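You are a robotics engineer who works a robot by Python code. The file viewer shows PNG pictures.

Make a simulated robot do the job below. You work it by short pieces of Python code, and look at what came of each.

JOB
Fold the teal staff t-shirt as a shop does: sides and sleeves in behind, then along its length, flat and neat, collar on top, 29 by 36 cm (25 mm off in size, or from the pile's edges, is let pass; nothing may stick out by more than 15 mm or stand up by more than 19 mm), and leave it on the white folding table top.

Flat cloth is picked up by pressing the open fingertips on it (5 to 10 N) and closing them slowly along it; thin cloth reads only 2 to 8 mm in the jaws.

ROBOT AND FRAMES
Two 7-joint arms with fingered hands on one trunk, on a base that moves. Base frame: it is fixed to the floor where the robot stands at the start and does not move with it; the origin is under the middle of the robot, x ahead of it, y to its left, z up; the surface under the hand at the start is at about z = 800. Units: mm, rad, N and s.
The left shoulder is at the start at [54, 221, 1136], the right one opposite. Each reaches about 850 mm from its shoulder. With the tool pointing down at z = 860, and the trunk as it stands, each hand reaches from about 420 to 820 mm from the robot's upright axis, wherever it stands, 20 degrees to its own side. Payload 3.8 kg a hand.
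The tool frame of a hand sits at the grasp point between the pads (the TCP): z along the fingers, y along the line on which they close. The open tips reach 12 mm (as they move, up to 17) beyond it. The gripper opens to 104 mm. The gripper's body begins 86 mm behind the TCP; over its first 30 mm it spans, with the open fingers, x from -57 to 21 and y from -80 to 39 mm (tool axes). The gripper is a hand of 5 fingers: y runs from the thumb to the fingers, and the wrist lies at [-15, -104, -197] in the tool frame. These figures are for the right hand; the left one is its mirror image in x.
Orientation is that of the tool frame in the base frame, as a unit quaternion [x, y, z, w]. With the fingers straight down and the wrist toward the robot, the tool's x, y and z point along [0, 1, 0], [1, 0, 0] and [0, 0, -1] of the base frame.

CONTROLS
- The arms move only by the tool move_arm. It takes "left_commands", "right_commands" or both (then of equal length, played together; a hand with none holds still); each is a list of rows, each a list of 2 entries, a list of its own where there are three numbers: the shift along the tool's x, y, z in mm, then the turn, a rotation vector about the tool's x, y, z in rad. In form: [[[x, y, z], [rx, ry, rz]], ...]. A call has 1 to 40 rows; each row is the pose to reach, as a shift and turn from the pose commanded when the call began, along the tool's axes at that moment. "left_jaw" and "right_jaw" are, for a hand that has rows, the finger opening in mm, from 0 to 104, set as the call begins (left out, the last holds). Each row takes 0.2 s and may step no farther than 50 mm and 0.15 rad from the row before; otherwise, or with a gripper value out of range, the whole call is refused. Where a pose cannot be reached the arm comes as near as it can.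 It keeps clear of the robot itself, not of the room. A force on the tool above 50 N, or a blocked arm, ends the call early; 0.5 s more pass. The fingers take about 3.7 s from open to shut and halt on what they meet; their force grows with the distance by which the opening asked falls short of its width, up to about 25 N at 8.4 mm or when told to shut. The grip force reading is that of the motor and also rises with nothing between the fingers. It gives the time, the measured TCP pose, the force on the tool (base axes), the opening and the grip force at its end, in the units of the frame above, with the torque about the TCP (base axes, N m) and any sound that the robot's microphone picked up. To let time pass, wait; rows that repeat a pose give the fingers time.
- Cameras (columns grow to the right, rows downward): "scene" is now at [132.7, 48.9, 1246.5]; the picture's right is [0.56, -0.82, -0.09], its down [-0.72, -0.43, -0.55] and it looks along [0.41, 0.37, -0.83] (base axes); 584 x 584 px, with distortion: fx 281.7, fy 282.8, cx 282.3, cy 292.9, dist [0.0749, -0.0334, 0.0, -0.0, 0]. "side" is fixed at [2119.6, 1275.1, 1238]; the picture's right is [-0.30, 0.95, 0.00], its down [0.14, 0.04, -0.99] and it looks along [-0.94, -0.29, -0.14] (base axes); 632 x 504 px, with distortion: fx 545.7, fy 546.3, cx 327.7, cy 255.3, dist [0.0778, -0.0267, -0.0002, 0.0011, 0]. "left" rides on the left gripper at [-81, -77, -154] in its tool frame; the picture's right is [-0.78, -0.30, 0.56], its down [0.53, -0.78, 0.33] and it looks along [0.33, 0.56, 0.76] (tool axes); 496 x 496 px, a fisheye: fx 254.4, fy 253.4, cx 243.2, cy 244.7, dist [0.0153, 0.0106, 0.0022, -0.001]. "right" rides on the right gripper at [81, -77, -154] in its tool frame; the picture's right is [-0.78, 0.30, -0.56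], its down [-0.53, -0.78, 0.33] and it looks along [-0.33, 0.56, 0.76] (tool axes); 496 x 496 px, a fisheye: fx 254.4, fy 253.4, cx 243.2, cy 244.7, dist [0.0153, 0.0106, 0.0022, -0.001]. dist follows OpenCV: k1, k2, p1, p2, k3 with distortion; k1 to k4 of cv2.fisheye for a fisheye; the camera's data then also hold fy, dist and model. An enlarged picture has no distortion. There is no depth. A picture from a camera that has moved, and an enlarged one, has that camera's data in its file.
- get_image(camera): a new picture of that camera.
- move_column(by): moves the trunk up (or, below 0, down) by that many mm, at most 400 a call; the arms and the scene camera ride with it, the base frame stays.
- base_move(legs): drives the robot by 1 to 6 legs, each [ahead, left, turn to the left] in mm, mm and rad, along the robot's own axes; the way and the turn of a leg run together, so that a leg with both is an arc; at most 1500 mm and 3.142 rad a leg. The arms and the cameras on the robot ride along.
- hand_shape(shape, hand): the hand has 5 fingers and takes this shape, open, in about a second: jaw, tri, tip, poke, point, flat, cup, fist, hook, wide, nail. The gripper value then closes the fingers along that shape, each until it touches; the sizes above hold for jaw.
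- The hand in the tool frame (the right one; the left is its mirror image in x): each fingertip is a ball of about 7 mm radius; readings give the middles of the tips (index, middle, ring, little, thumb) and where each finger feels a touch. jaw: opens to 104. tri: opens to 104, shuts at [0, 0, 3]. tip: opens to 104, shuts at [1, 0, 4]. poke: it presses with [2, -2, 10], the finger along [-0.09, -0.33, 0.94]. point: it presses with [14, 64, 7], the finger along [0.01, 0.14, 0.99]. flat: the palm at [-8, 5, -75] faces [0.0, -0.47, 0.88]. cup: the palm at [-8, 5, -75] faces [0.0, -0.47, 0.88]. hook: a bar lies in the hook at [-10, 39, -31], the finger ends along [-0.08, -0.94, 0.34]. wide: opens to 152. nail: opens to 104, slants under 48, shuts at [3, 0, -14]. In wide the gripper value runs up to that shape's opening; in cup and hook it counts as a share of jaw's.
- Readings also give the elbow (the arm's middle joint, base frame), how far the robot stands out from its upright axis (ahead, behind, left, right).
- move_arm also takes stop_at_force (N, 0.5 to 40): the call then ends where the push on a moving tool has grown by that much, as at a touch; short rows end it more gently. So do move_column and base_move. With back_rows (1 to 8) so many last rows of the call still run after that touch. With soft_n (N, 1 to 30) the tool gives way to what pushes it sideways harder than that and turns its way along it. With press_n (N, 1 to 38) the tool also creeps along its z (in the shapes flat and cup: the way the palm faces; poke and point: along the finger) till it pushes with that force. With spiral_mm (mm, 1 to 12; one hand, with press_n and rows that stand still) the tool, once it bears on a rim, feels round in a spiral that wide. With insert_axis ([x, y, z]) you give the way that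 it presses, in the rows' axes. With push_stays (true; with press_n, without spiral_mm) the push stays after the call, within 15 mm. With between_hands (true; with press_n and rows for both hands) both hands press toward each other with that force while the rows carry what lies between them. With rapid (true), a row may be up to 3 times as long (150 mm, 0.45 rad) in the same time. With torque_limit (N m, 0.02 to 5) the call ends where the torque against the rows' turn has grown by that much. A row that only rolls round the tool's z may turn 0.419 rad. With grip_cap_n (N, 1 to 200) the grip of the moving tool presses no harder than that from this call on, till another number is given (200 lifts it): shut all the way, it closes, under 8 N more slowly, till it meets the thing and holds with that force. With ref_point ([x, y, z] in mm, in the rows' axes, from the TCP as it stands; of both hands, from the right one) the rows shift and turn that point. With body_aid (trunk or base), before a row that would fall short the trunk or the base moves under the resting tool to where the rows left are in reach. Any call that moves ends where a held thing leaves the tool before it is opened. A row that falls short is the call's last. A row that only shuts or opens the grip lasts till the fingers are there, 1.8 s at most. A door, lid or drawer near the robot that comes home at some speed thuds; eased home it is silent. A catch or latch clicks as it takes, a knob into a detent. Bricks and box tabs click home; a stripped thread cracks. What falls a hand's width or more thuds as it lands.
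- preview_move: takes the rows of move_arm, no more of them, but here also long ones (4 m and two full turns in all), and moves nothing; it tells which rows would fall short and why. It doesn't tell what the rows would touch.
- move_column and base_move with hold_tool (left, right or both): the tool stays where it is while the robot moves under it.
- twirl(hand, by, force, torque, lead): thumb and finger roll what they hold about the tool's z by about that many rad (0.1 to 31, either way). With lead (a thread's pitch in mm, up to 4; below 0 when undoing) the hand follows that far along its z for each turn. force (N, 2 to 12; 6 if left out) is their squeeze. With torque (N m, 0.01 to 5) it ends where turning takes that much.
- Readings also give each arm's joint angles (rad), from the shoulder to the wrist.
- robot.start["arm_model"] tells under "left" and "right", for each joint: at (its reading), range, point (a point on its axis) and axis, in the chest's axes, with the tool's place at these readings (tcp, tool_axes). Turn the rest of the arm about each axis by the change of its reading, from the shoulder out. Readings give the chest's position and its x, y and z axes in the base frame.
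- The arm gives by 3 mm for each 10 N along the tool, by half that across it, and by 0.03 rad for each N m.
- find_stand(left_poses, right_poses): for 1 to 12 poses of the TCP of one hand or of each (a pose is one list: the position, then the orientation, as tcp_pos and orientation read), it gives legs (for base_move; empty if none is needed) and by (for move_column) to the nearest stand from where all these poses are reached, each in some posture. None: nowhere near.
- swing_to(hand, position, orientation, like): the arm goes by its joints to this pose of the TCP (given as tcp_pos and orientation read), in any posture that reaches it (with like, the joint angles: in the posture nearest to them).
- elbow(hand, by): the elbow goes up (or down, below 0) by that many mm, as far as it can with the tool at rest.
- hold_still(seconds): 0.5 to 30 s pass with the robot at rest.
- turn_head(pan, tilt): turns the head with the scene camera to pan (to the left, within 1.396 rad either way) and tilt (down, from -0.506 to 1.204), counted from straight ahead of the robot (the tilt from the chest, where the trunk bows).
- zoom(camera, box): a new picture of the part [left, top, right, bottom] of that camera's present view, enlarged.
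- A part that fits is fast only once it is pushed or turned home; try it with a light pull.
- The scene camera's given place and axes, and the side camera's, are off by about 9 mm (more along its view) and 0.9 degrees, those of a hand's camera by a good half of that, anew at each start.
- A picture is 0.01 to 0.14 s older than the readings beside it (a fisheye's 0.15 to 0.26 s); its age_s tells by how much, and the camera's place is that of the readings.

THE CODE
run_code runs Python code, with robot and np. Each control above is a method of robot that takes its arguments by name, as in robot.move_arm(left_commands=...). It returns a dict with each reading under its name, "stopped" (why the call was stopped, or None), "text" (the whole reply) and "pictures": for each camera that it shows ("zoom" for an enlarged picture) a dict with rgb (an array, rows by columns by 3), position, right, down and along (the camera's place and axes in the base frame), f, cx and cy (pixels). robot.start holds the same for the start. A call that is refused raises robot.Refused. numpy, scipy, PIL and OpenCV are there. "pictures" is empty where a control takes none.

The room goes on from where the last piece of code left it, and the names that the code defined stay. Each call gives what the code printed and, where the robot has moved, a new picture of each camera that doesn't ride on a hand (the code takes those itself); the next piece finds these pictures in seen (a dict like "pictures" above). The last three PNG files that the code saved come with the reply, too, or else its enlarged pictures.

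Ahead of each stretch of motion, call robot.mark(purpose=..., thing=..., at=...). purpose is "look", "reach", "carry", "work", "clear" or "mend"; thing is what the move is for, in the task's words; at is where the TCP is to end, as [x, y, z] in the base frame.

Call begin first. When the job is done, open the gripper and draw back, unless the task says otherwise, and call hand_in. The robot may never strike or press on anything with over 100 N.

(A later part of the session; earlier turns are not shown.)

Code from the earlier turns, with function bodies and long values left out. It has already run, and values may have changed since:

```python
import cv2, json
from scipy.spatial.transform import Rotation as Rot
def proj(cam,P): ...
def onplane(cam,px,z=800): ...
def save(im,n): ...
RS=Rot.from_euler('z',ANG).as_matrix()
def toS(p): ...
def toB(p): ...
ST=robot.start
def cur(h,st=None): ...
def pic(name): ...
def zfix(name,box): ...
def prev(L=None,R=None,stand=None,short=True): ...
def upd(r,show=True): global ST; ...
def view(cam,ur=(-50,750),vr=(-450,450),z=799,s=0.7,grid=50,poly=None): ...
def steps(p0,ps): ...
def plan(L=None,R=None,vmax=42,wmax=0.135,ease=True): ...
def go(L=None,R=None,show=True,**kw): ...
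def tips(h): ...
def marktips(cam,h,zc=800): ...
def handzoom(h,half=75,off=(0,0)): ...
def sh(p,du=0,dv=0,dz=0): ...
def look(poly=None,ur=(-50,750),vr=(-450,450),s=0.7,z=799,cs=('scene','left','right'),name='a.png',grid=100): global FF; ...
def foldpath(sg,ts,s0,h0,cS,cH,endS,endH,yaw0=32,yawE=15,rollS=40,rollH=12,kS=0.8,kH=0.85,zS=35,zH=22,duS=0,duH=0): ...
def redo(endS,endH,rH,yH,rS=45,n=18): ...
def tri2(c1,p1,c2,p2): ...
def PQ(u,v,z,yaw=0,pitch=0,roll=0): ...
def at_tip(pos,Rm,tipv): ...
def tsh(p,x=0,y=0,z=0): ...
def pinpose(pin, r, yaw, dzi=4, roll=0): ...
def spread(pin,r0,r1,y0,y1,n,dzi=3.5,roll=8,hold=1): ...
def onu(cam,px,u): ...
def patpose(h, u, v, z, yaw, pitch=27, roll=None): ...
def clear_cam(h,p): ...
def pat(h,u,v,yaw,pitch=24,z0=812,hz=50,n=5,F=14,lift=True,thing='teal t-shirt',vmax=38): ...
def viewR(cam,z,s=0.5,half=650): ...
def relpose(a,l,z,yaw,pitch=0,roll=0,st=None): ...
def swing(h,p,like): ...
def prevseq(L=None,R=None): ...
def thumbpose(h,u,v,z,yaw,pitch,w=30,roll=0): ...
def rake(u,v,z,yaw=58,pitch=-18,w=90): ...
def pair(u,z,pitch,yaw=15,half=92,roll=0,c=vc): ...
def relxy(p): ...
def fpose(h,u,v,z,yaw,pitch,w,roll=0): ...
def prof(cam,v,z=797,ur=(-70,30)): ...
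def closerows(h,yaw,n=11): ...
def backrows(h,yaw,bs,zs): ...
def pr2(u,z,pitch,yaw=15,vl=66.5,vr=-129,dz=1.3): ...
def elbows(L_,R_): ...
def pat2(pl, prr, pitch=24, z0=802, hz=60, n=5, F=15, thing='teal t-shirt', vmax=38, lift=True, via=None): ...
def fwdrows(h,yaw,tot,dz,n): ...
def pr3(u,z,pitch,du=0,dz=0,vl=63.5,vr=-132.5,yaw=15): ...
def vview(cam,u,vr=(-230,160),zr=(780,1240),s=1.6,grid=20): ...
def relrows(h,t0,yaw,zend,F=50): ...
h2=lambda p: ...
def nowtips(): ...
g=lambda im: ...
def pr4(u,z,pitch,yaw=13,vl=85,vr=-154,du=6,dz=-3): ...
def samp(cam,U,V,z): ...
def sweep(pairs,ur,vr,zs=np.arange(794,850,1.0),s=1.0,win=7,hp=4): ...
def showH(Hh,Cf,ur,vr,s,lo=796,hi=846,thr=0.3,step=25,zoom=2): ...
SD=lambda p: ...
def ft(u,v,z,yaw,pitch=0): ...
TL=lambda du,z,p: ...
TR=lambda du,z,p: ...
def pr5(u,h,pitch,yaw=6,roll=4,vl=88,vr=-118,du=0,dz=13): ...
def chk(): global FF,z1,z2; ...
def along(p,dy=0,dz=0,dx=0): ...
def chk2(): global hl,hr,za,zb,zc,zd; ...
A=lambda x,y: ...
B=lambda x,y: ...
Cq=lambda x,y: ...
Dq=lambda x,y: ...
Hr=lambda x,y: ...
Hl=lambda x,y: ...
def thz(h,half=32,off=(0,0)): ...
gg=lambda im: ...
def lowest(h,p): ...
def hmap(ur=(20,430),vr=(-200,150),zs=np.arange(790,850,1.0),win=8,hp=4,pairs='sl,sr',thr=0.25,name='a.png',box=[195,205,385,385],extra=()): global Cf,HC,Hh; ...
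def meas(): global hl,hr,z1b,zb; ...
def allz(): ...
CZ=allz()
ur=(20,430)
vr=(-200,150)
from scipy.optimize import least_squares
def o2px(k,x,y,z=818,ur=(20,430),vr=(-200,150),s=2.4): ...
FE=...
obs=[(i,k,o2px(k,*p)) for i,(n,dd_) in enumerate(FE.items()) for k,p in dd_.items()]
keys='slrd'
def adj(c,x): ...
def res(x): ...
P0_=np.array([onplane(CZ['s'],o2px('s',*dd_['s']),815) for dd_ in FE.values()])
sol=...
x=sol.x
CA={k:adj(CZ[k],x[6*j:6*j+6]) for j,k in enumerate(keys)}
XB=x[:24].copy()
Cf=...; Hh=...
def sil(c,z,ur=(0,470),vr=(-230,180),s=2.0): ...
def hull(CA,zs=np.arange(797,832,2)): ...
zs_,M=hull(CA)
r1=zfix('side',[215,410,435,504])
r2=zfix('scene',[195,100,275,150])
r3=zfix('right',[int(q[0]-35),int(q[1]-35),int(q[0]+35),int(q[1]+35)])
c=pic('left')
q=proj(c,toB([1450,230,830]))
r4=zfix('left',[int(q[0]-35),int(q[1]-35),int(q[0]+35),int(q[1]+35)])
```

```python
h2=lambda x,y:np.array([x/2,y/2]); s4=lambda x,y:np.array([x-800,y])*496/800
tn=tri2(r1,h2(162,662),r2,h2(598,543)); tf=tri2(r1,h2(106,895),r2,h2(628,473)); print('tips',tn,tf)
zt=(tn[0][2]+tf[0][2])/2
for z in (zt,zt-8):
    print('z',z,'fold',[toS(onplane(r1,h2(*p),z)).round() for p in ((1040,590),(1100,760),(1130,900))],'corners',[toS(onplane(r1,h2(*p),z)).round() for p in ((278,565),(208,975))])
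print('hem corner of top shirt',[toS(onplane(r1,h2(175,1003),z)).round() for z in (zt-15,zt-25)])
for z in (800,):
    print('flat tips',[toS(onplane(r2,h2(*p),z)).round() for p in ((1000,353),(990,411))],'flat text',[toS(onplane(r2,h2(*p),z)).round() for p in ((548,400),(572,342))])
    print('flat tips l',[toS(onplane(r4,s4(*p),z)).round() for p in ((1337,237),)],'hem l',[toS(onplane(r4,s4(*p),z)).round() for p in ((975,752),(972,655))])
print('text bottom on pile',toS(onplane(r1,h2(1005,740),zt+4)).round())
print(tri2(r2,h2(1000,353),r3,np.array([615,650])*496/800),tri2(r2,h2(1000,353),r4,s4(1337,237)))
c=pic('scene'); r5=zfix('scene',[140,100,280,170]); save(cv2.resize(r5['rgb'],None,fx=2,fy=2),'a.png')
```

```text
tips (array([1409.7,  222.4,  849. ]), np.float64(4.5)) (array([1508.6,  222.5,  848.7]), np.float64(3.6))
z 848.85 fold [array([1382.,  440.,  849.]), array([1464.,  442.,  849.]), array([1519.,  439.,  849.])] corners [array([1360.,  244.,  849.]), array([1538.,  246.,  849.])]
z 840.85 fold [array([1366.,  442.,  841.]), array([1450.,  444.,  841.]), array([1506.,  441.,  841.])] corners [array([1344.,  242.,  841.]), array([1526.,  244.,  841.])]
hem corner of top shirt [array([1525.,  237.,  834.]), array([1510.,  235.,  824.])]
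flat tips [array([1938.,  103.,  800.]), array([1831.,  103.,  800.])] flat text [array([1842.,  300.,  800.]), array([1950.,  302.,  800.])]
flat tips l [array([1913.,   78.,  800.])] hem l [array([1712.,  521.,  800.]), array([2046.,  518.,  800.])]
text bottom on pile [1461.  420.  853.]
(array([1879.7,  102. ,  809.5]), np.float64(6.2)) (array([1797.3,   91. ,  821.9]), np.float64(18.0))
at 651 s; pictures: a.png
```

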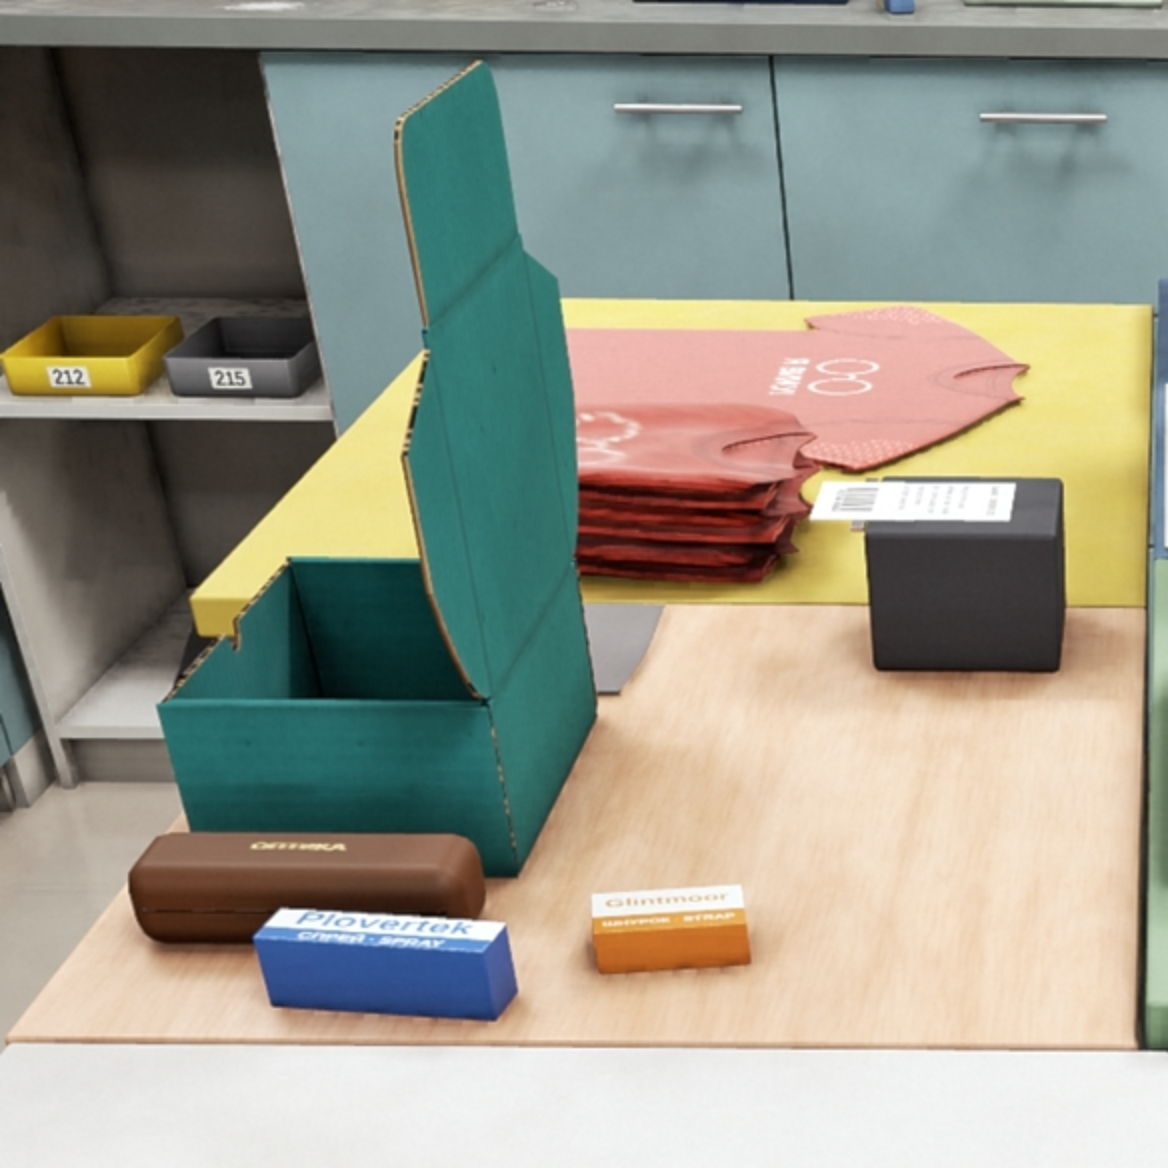

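```python
P_={}
PLh=patpose('left',322,56,872,-13,24); PRh=patpose('right',310,-126,877,13,24)
print(clear_cam('left',PLh),clear_cam('right',PRh))
pat2((322,56,-13),(310,-126,13),pitch=24,z0=815,hz=55,n=8,F=20,thing='folded t-shirt: pat the sleeve humps flat')
PL=patpose('left',185,205,965,-24,16); PR=patpose('right',185,-250,968,24,16)
robot.mark(purpose='clear',thing='folded t-shirt',at=[float(x) for x in PL[0]])
Lp,Rp=plan([PL],[PR],vmax=36); print(len(Lp),prev(Lp,Rp))
go(Lp,Rp)
meas()
```

```text
(array([ 87.,   9., 922.]), array([ 65., 110., 955.])) (array([ 75., -79., 927.]), array([  53., -180.,  960.]))
left elbow z [979. 942.]
right elbow z [1003.  958.]
  > stops so far: 1
  > left_mean force: [1.95, -0.42, 11.65]
  > right_mean force: [0.45, 1.75, 10.7]
  > stops so far: 1
F [3.9, 0.1, 19.6] [1.6, 2.4, 19.3] tipz [813. 814. 813. 816. 812.] [815. 814. 815. 817. 815.] None elb 934.9 954.8
  > stops so far: 1
10 every row is in reach
t 659.6 stopped None stand [-471.6  -19.     0.1]
left [ 94.2 233.9 922.1] F [0.3, -0.1, 0.1] w 0.0 g 0.1 q [ 0.92  1.26 -0.83  2.    1.03 -0.74  0.35]
right [  93.4 -279.3  925.8] F [-0.7, 0.7, -0.8] w 0.0 g 0.1 q [ 1.16  1.33 -1.1   1.99  1.08 -0.67  0.37]
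  > stops so far: 1
at 660 s; pictures: scene, side, a.png, b.png, c.png
```

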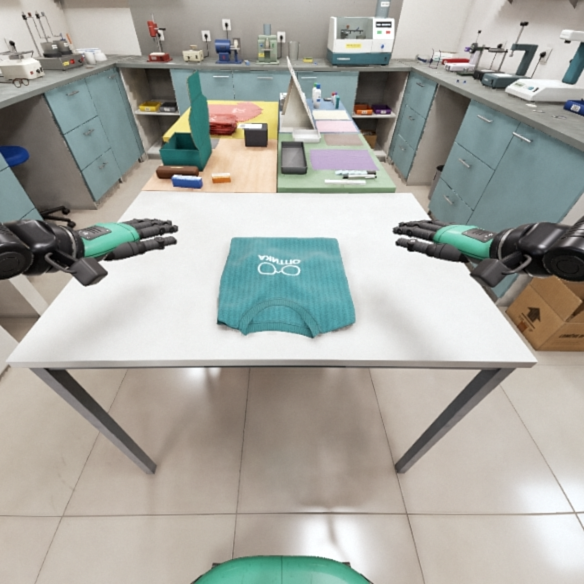

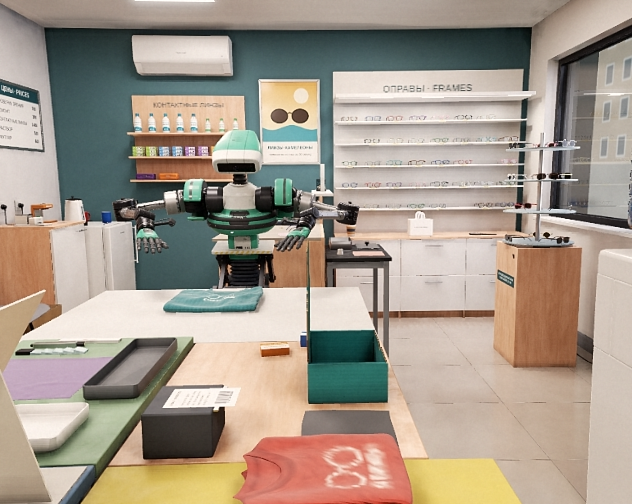

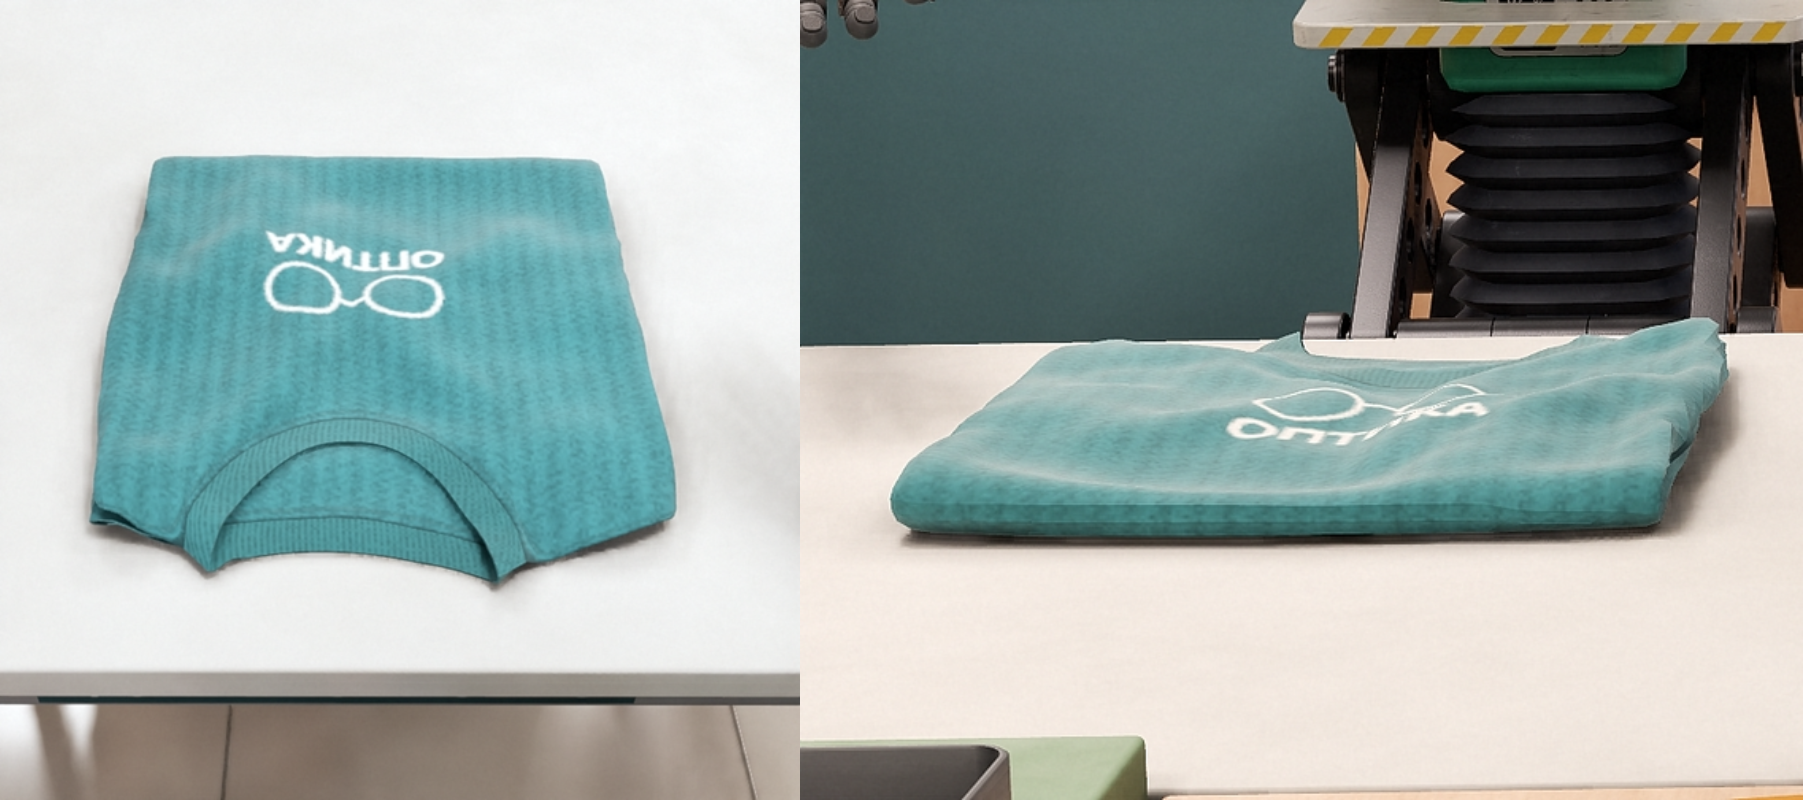

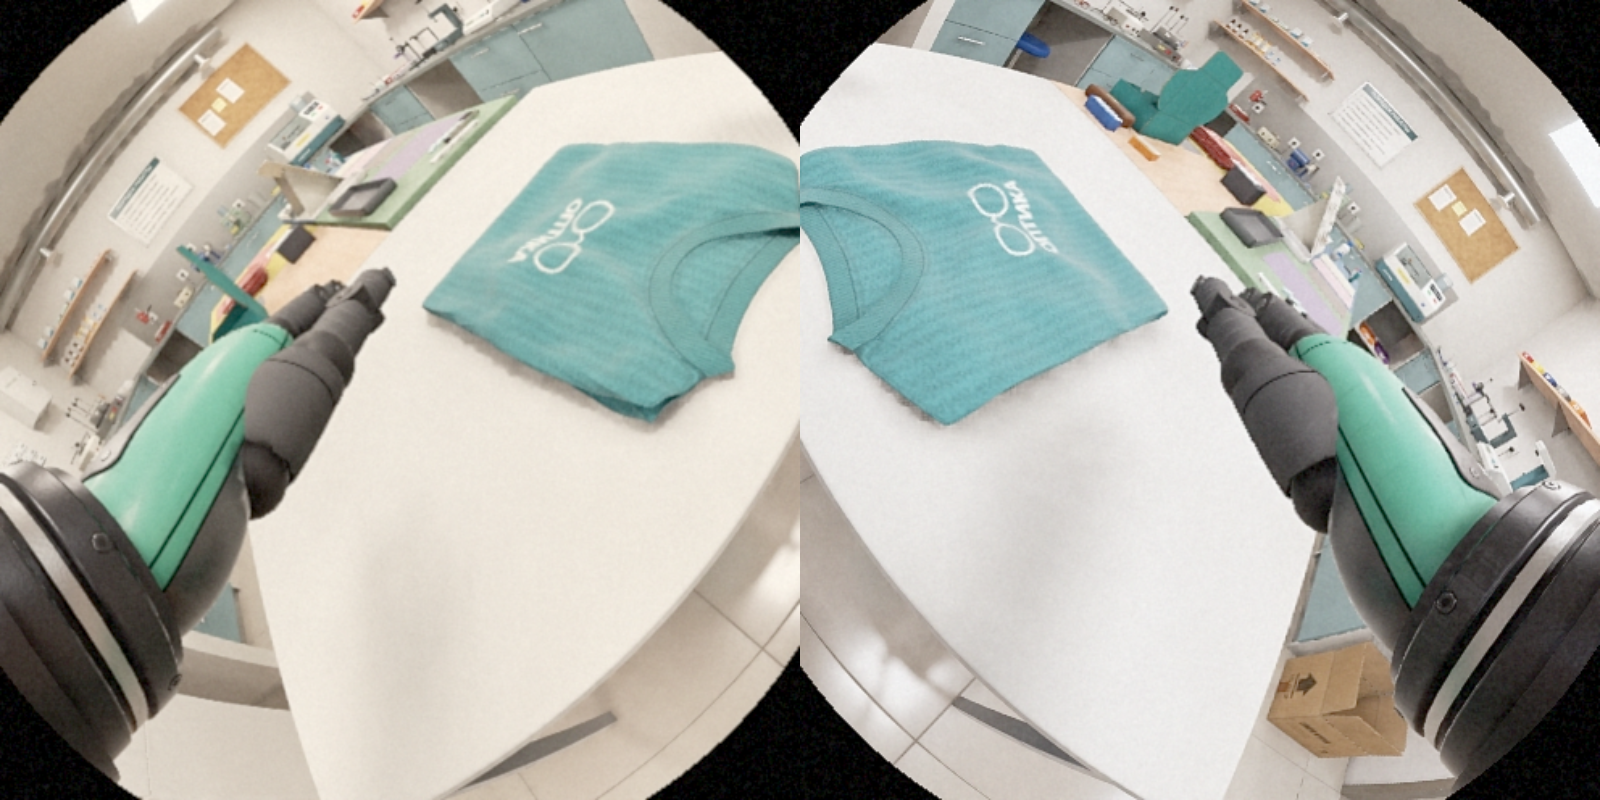

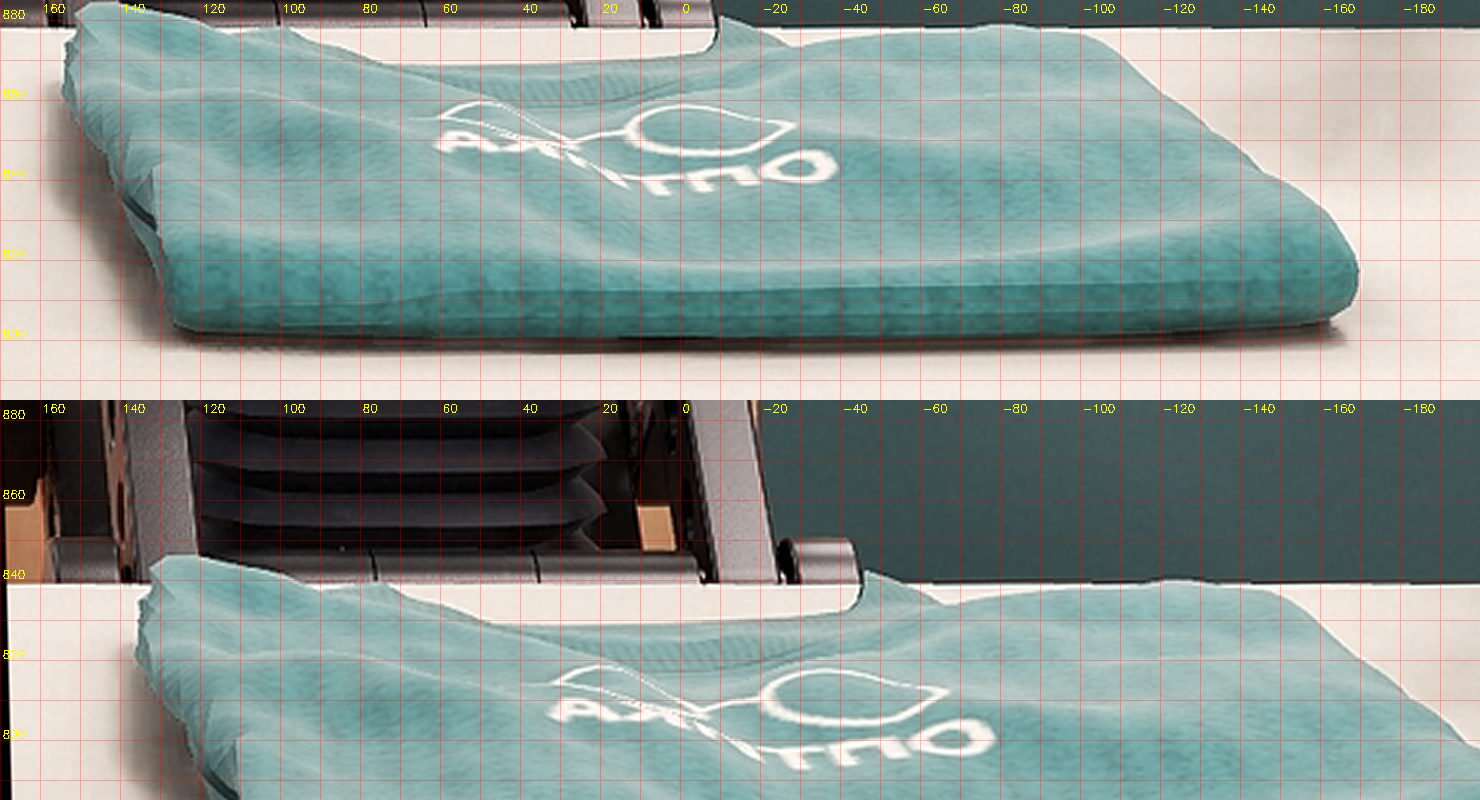

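```python
CZ=allz(); CA={k:adj(CZ[k],XB[6*j:6*j+6]) for j,k in enumerate(keys)}
Hh,Cf,U,V=sweep([(CA['s'],CA['l']),(CA['s'],CA['r']),(CA['l'],CA['r'])],ur,vr,zs=np.arange(792,834,0.5),s=1.0,win=8,hp=3.5)
im1=showH(Hh,Cf,ur,vr,1.0,796,840,0.15,20,2); im2=view(CA['s'],ur,vr,812,2.0,20)
save(np.hstack([im1,im2]),'a.png')
m=(U>90)&(U<370)&(V>-160)&(V<115); print(np.percentile(Hh[m]-796,[5,50,90,97]))
e1=zfix('left',[255,150,450,280]); e2=zfix('right',[40,165,240,280]); e3=zfix('scene',[210,300,362,345])
save(g(np.hstack([cv2.resize(e1['rgb'],(900,900)),cv2.resize(e2['rgb'],(900,900))])[150:750]),'b.png')
save(g(cv2.resize(e3['rgb'],(1400,1400),interpolation=cv2.INTER_CUBIC)[420:980]),'c.png')
print(ST['left_shape'],ST['left_gripper_width'],ST['right_gripper_width'],ST['left_fingertips'])
```

```text
[ 1.5 21.  29.  32.5]
flat 0.0 0.0 [[-11.5, 95.7, -24.2], [11.3, 105.9, -19.7], [33.2, 97.1, -23.9], [53.7, 73.7, -33.0], [-40.6, 57.0, -47.1]]
at 660 s; pictures: a.png, b.png, c.png
```

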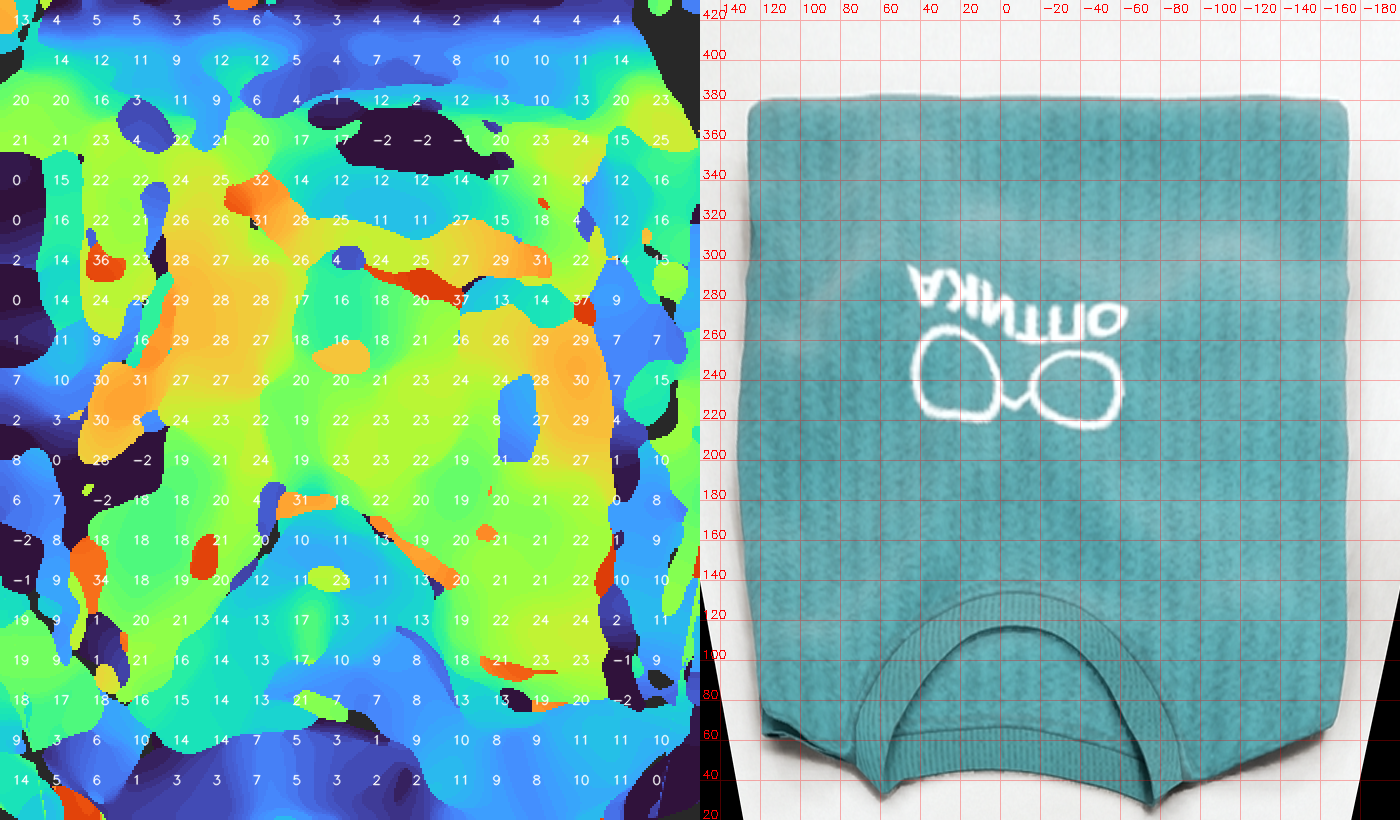

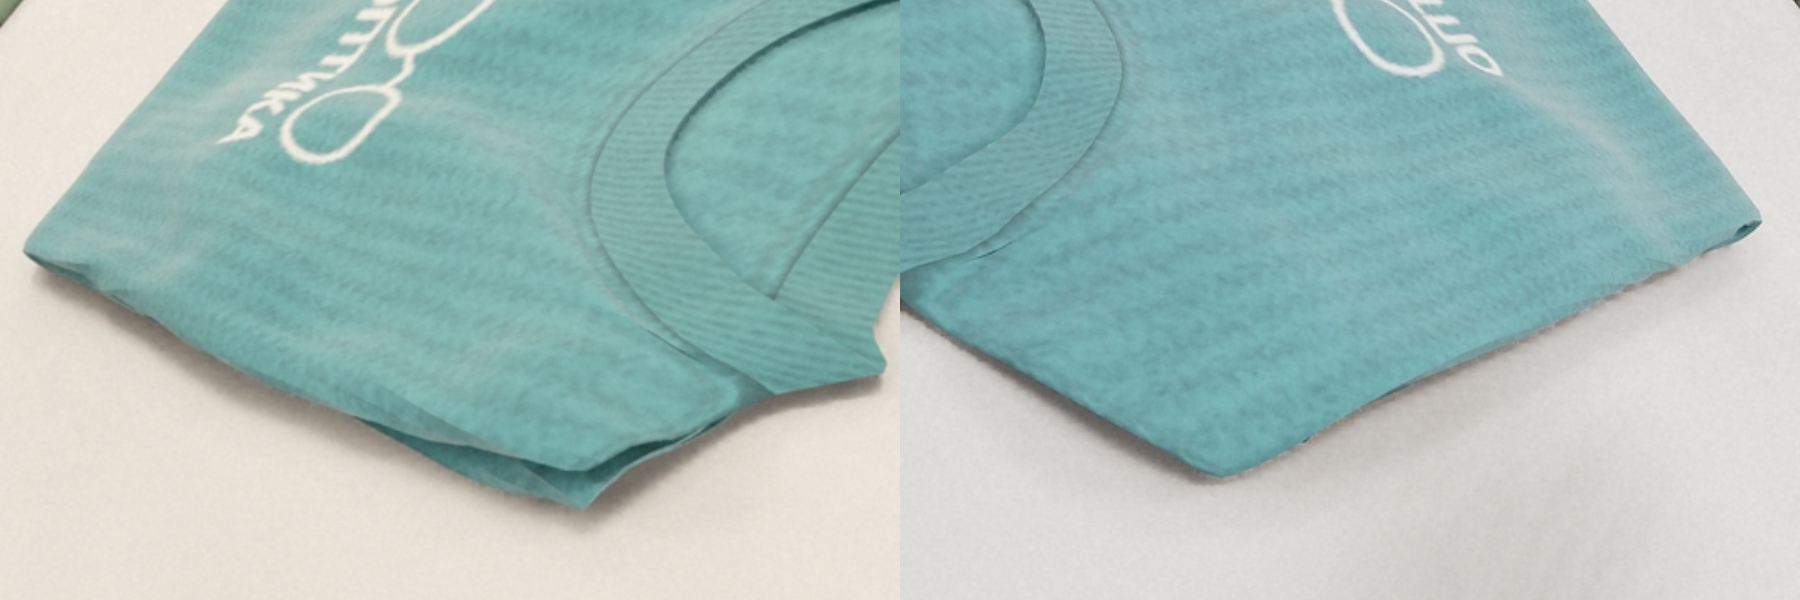

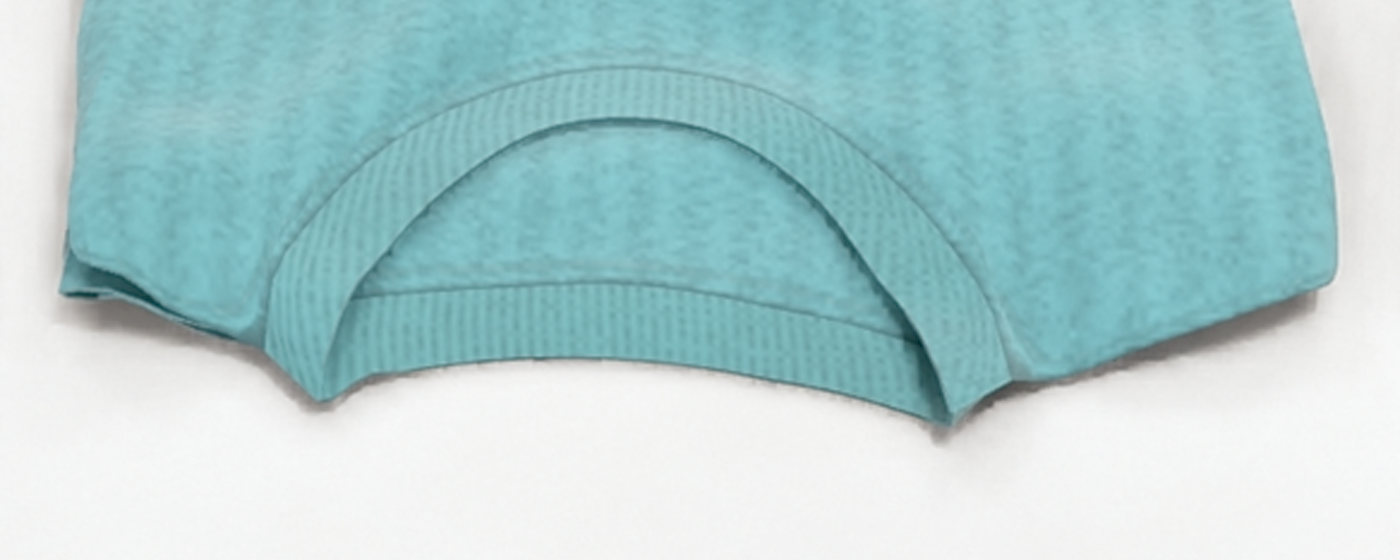

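```python
a,b=cur('left'),cur('right')
robot.mark(purpose='clear',thing='folded t-shirt',at=[float(x) for x in sh(a,-80,10,40)[0]])
upd(robot.hand_shape(shape='jaw',hand='left'),False); upd(robot.hand_shape(shape='jaw',hand='right'),False)
Lp,Rp=plan([sh(cur('left'),-80,10,40)],[sh(cur('right'),-80,-10,40)],vmax=30); pv=prev(Lp,Rp); print(pv)
if 'every row' in pv: go(Lp,Rp,left_jaw=104,right_jaw=104)
zf1=zfix('scene',[195,205,385,385]); zf2=zfix('side',[152,262,272,330])
save(np.hstack([cv2.resize(zf1['rgb'],(700,700)),cv2.resize(zf2['rgb'],(878,700))]),'a.png')
print(ST['left_gripper_width'],ST['right_gripper_width'],ST['left_shape'],ST['right_shape'])
```

```text
every row is in reach
t 664.0 stopped None stand [-471.6  -19.     0.1]
left [ 14.9 244.6 962.7] F [0.0, -0.1, 0.2] w 95.5 g 0.0 q [ 0.87  1.63 -0.77  2.3   1.14 -0.64  0.48]
right [  15.1 -289.1  964.2] F [-0.8, 0.9, -0.5] w 103.2 g 0.1 q [ 1.15  1.64 -1.05  2.28  1.18 -0.64  0.43]
  > stops so far: 1
95.5 103.2 jaw jaw
at 665 s; pictures: scene, side, a.png
```

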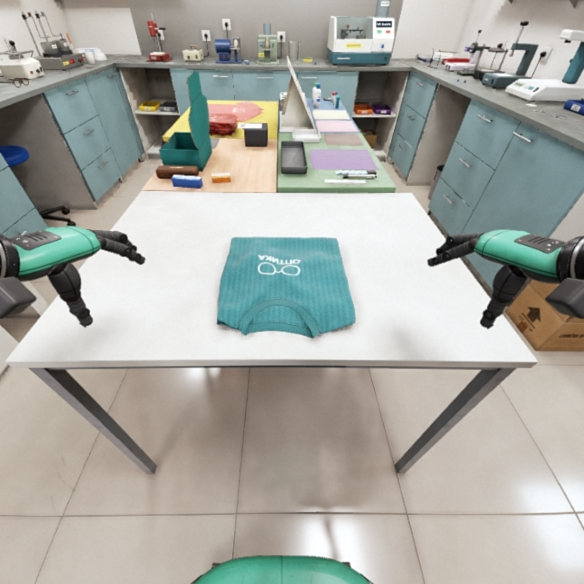

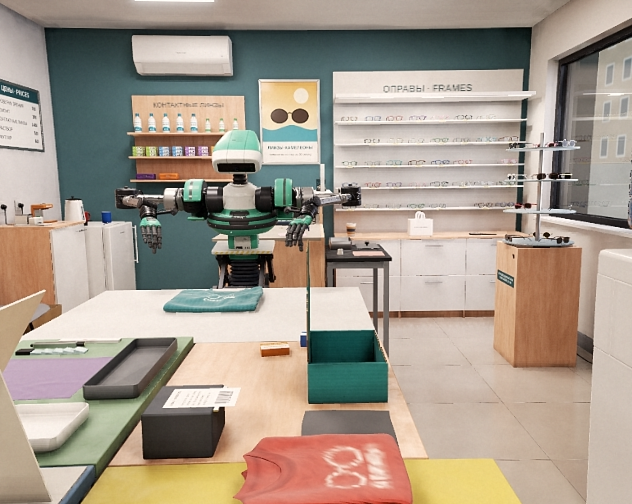

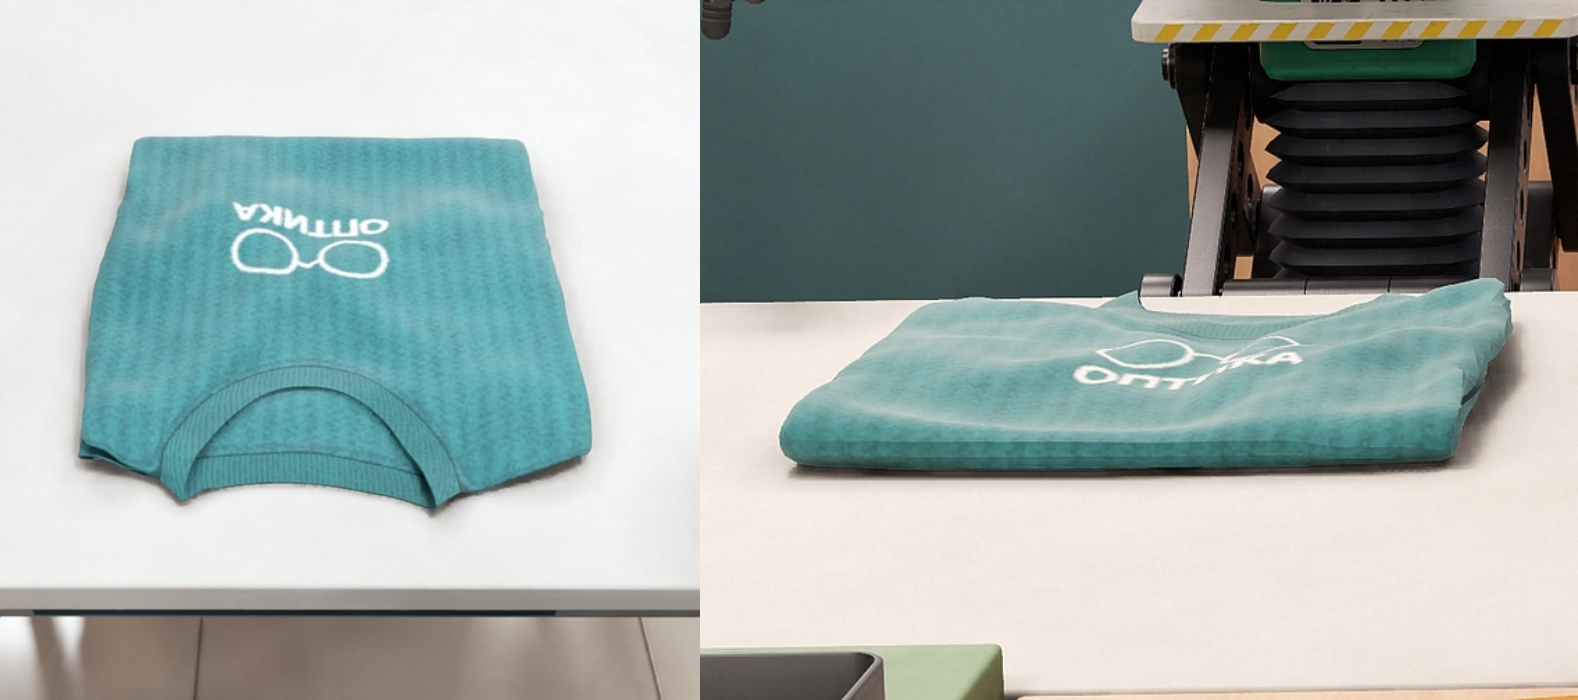

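Request:
hand_in()

```text
Handed in.
```

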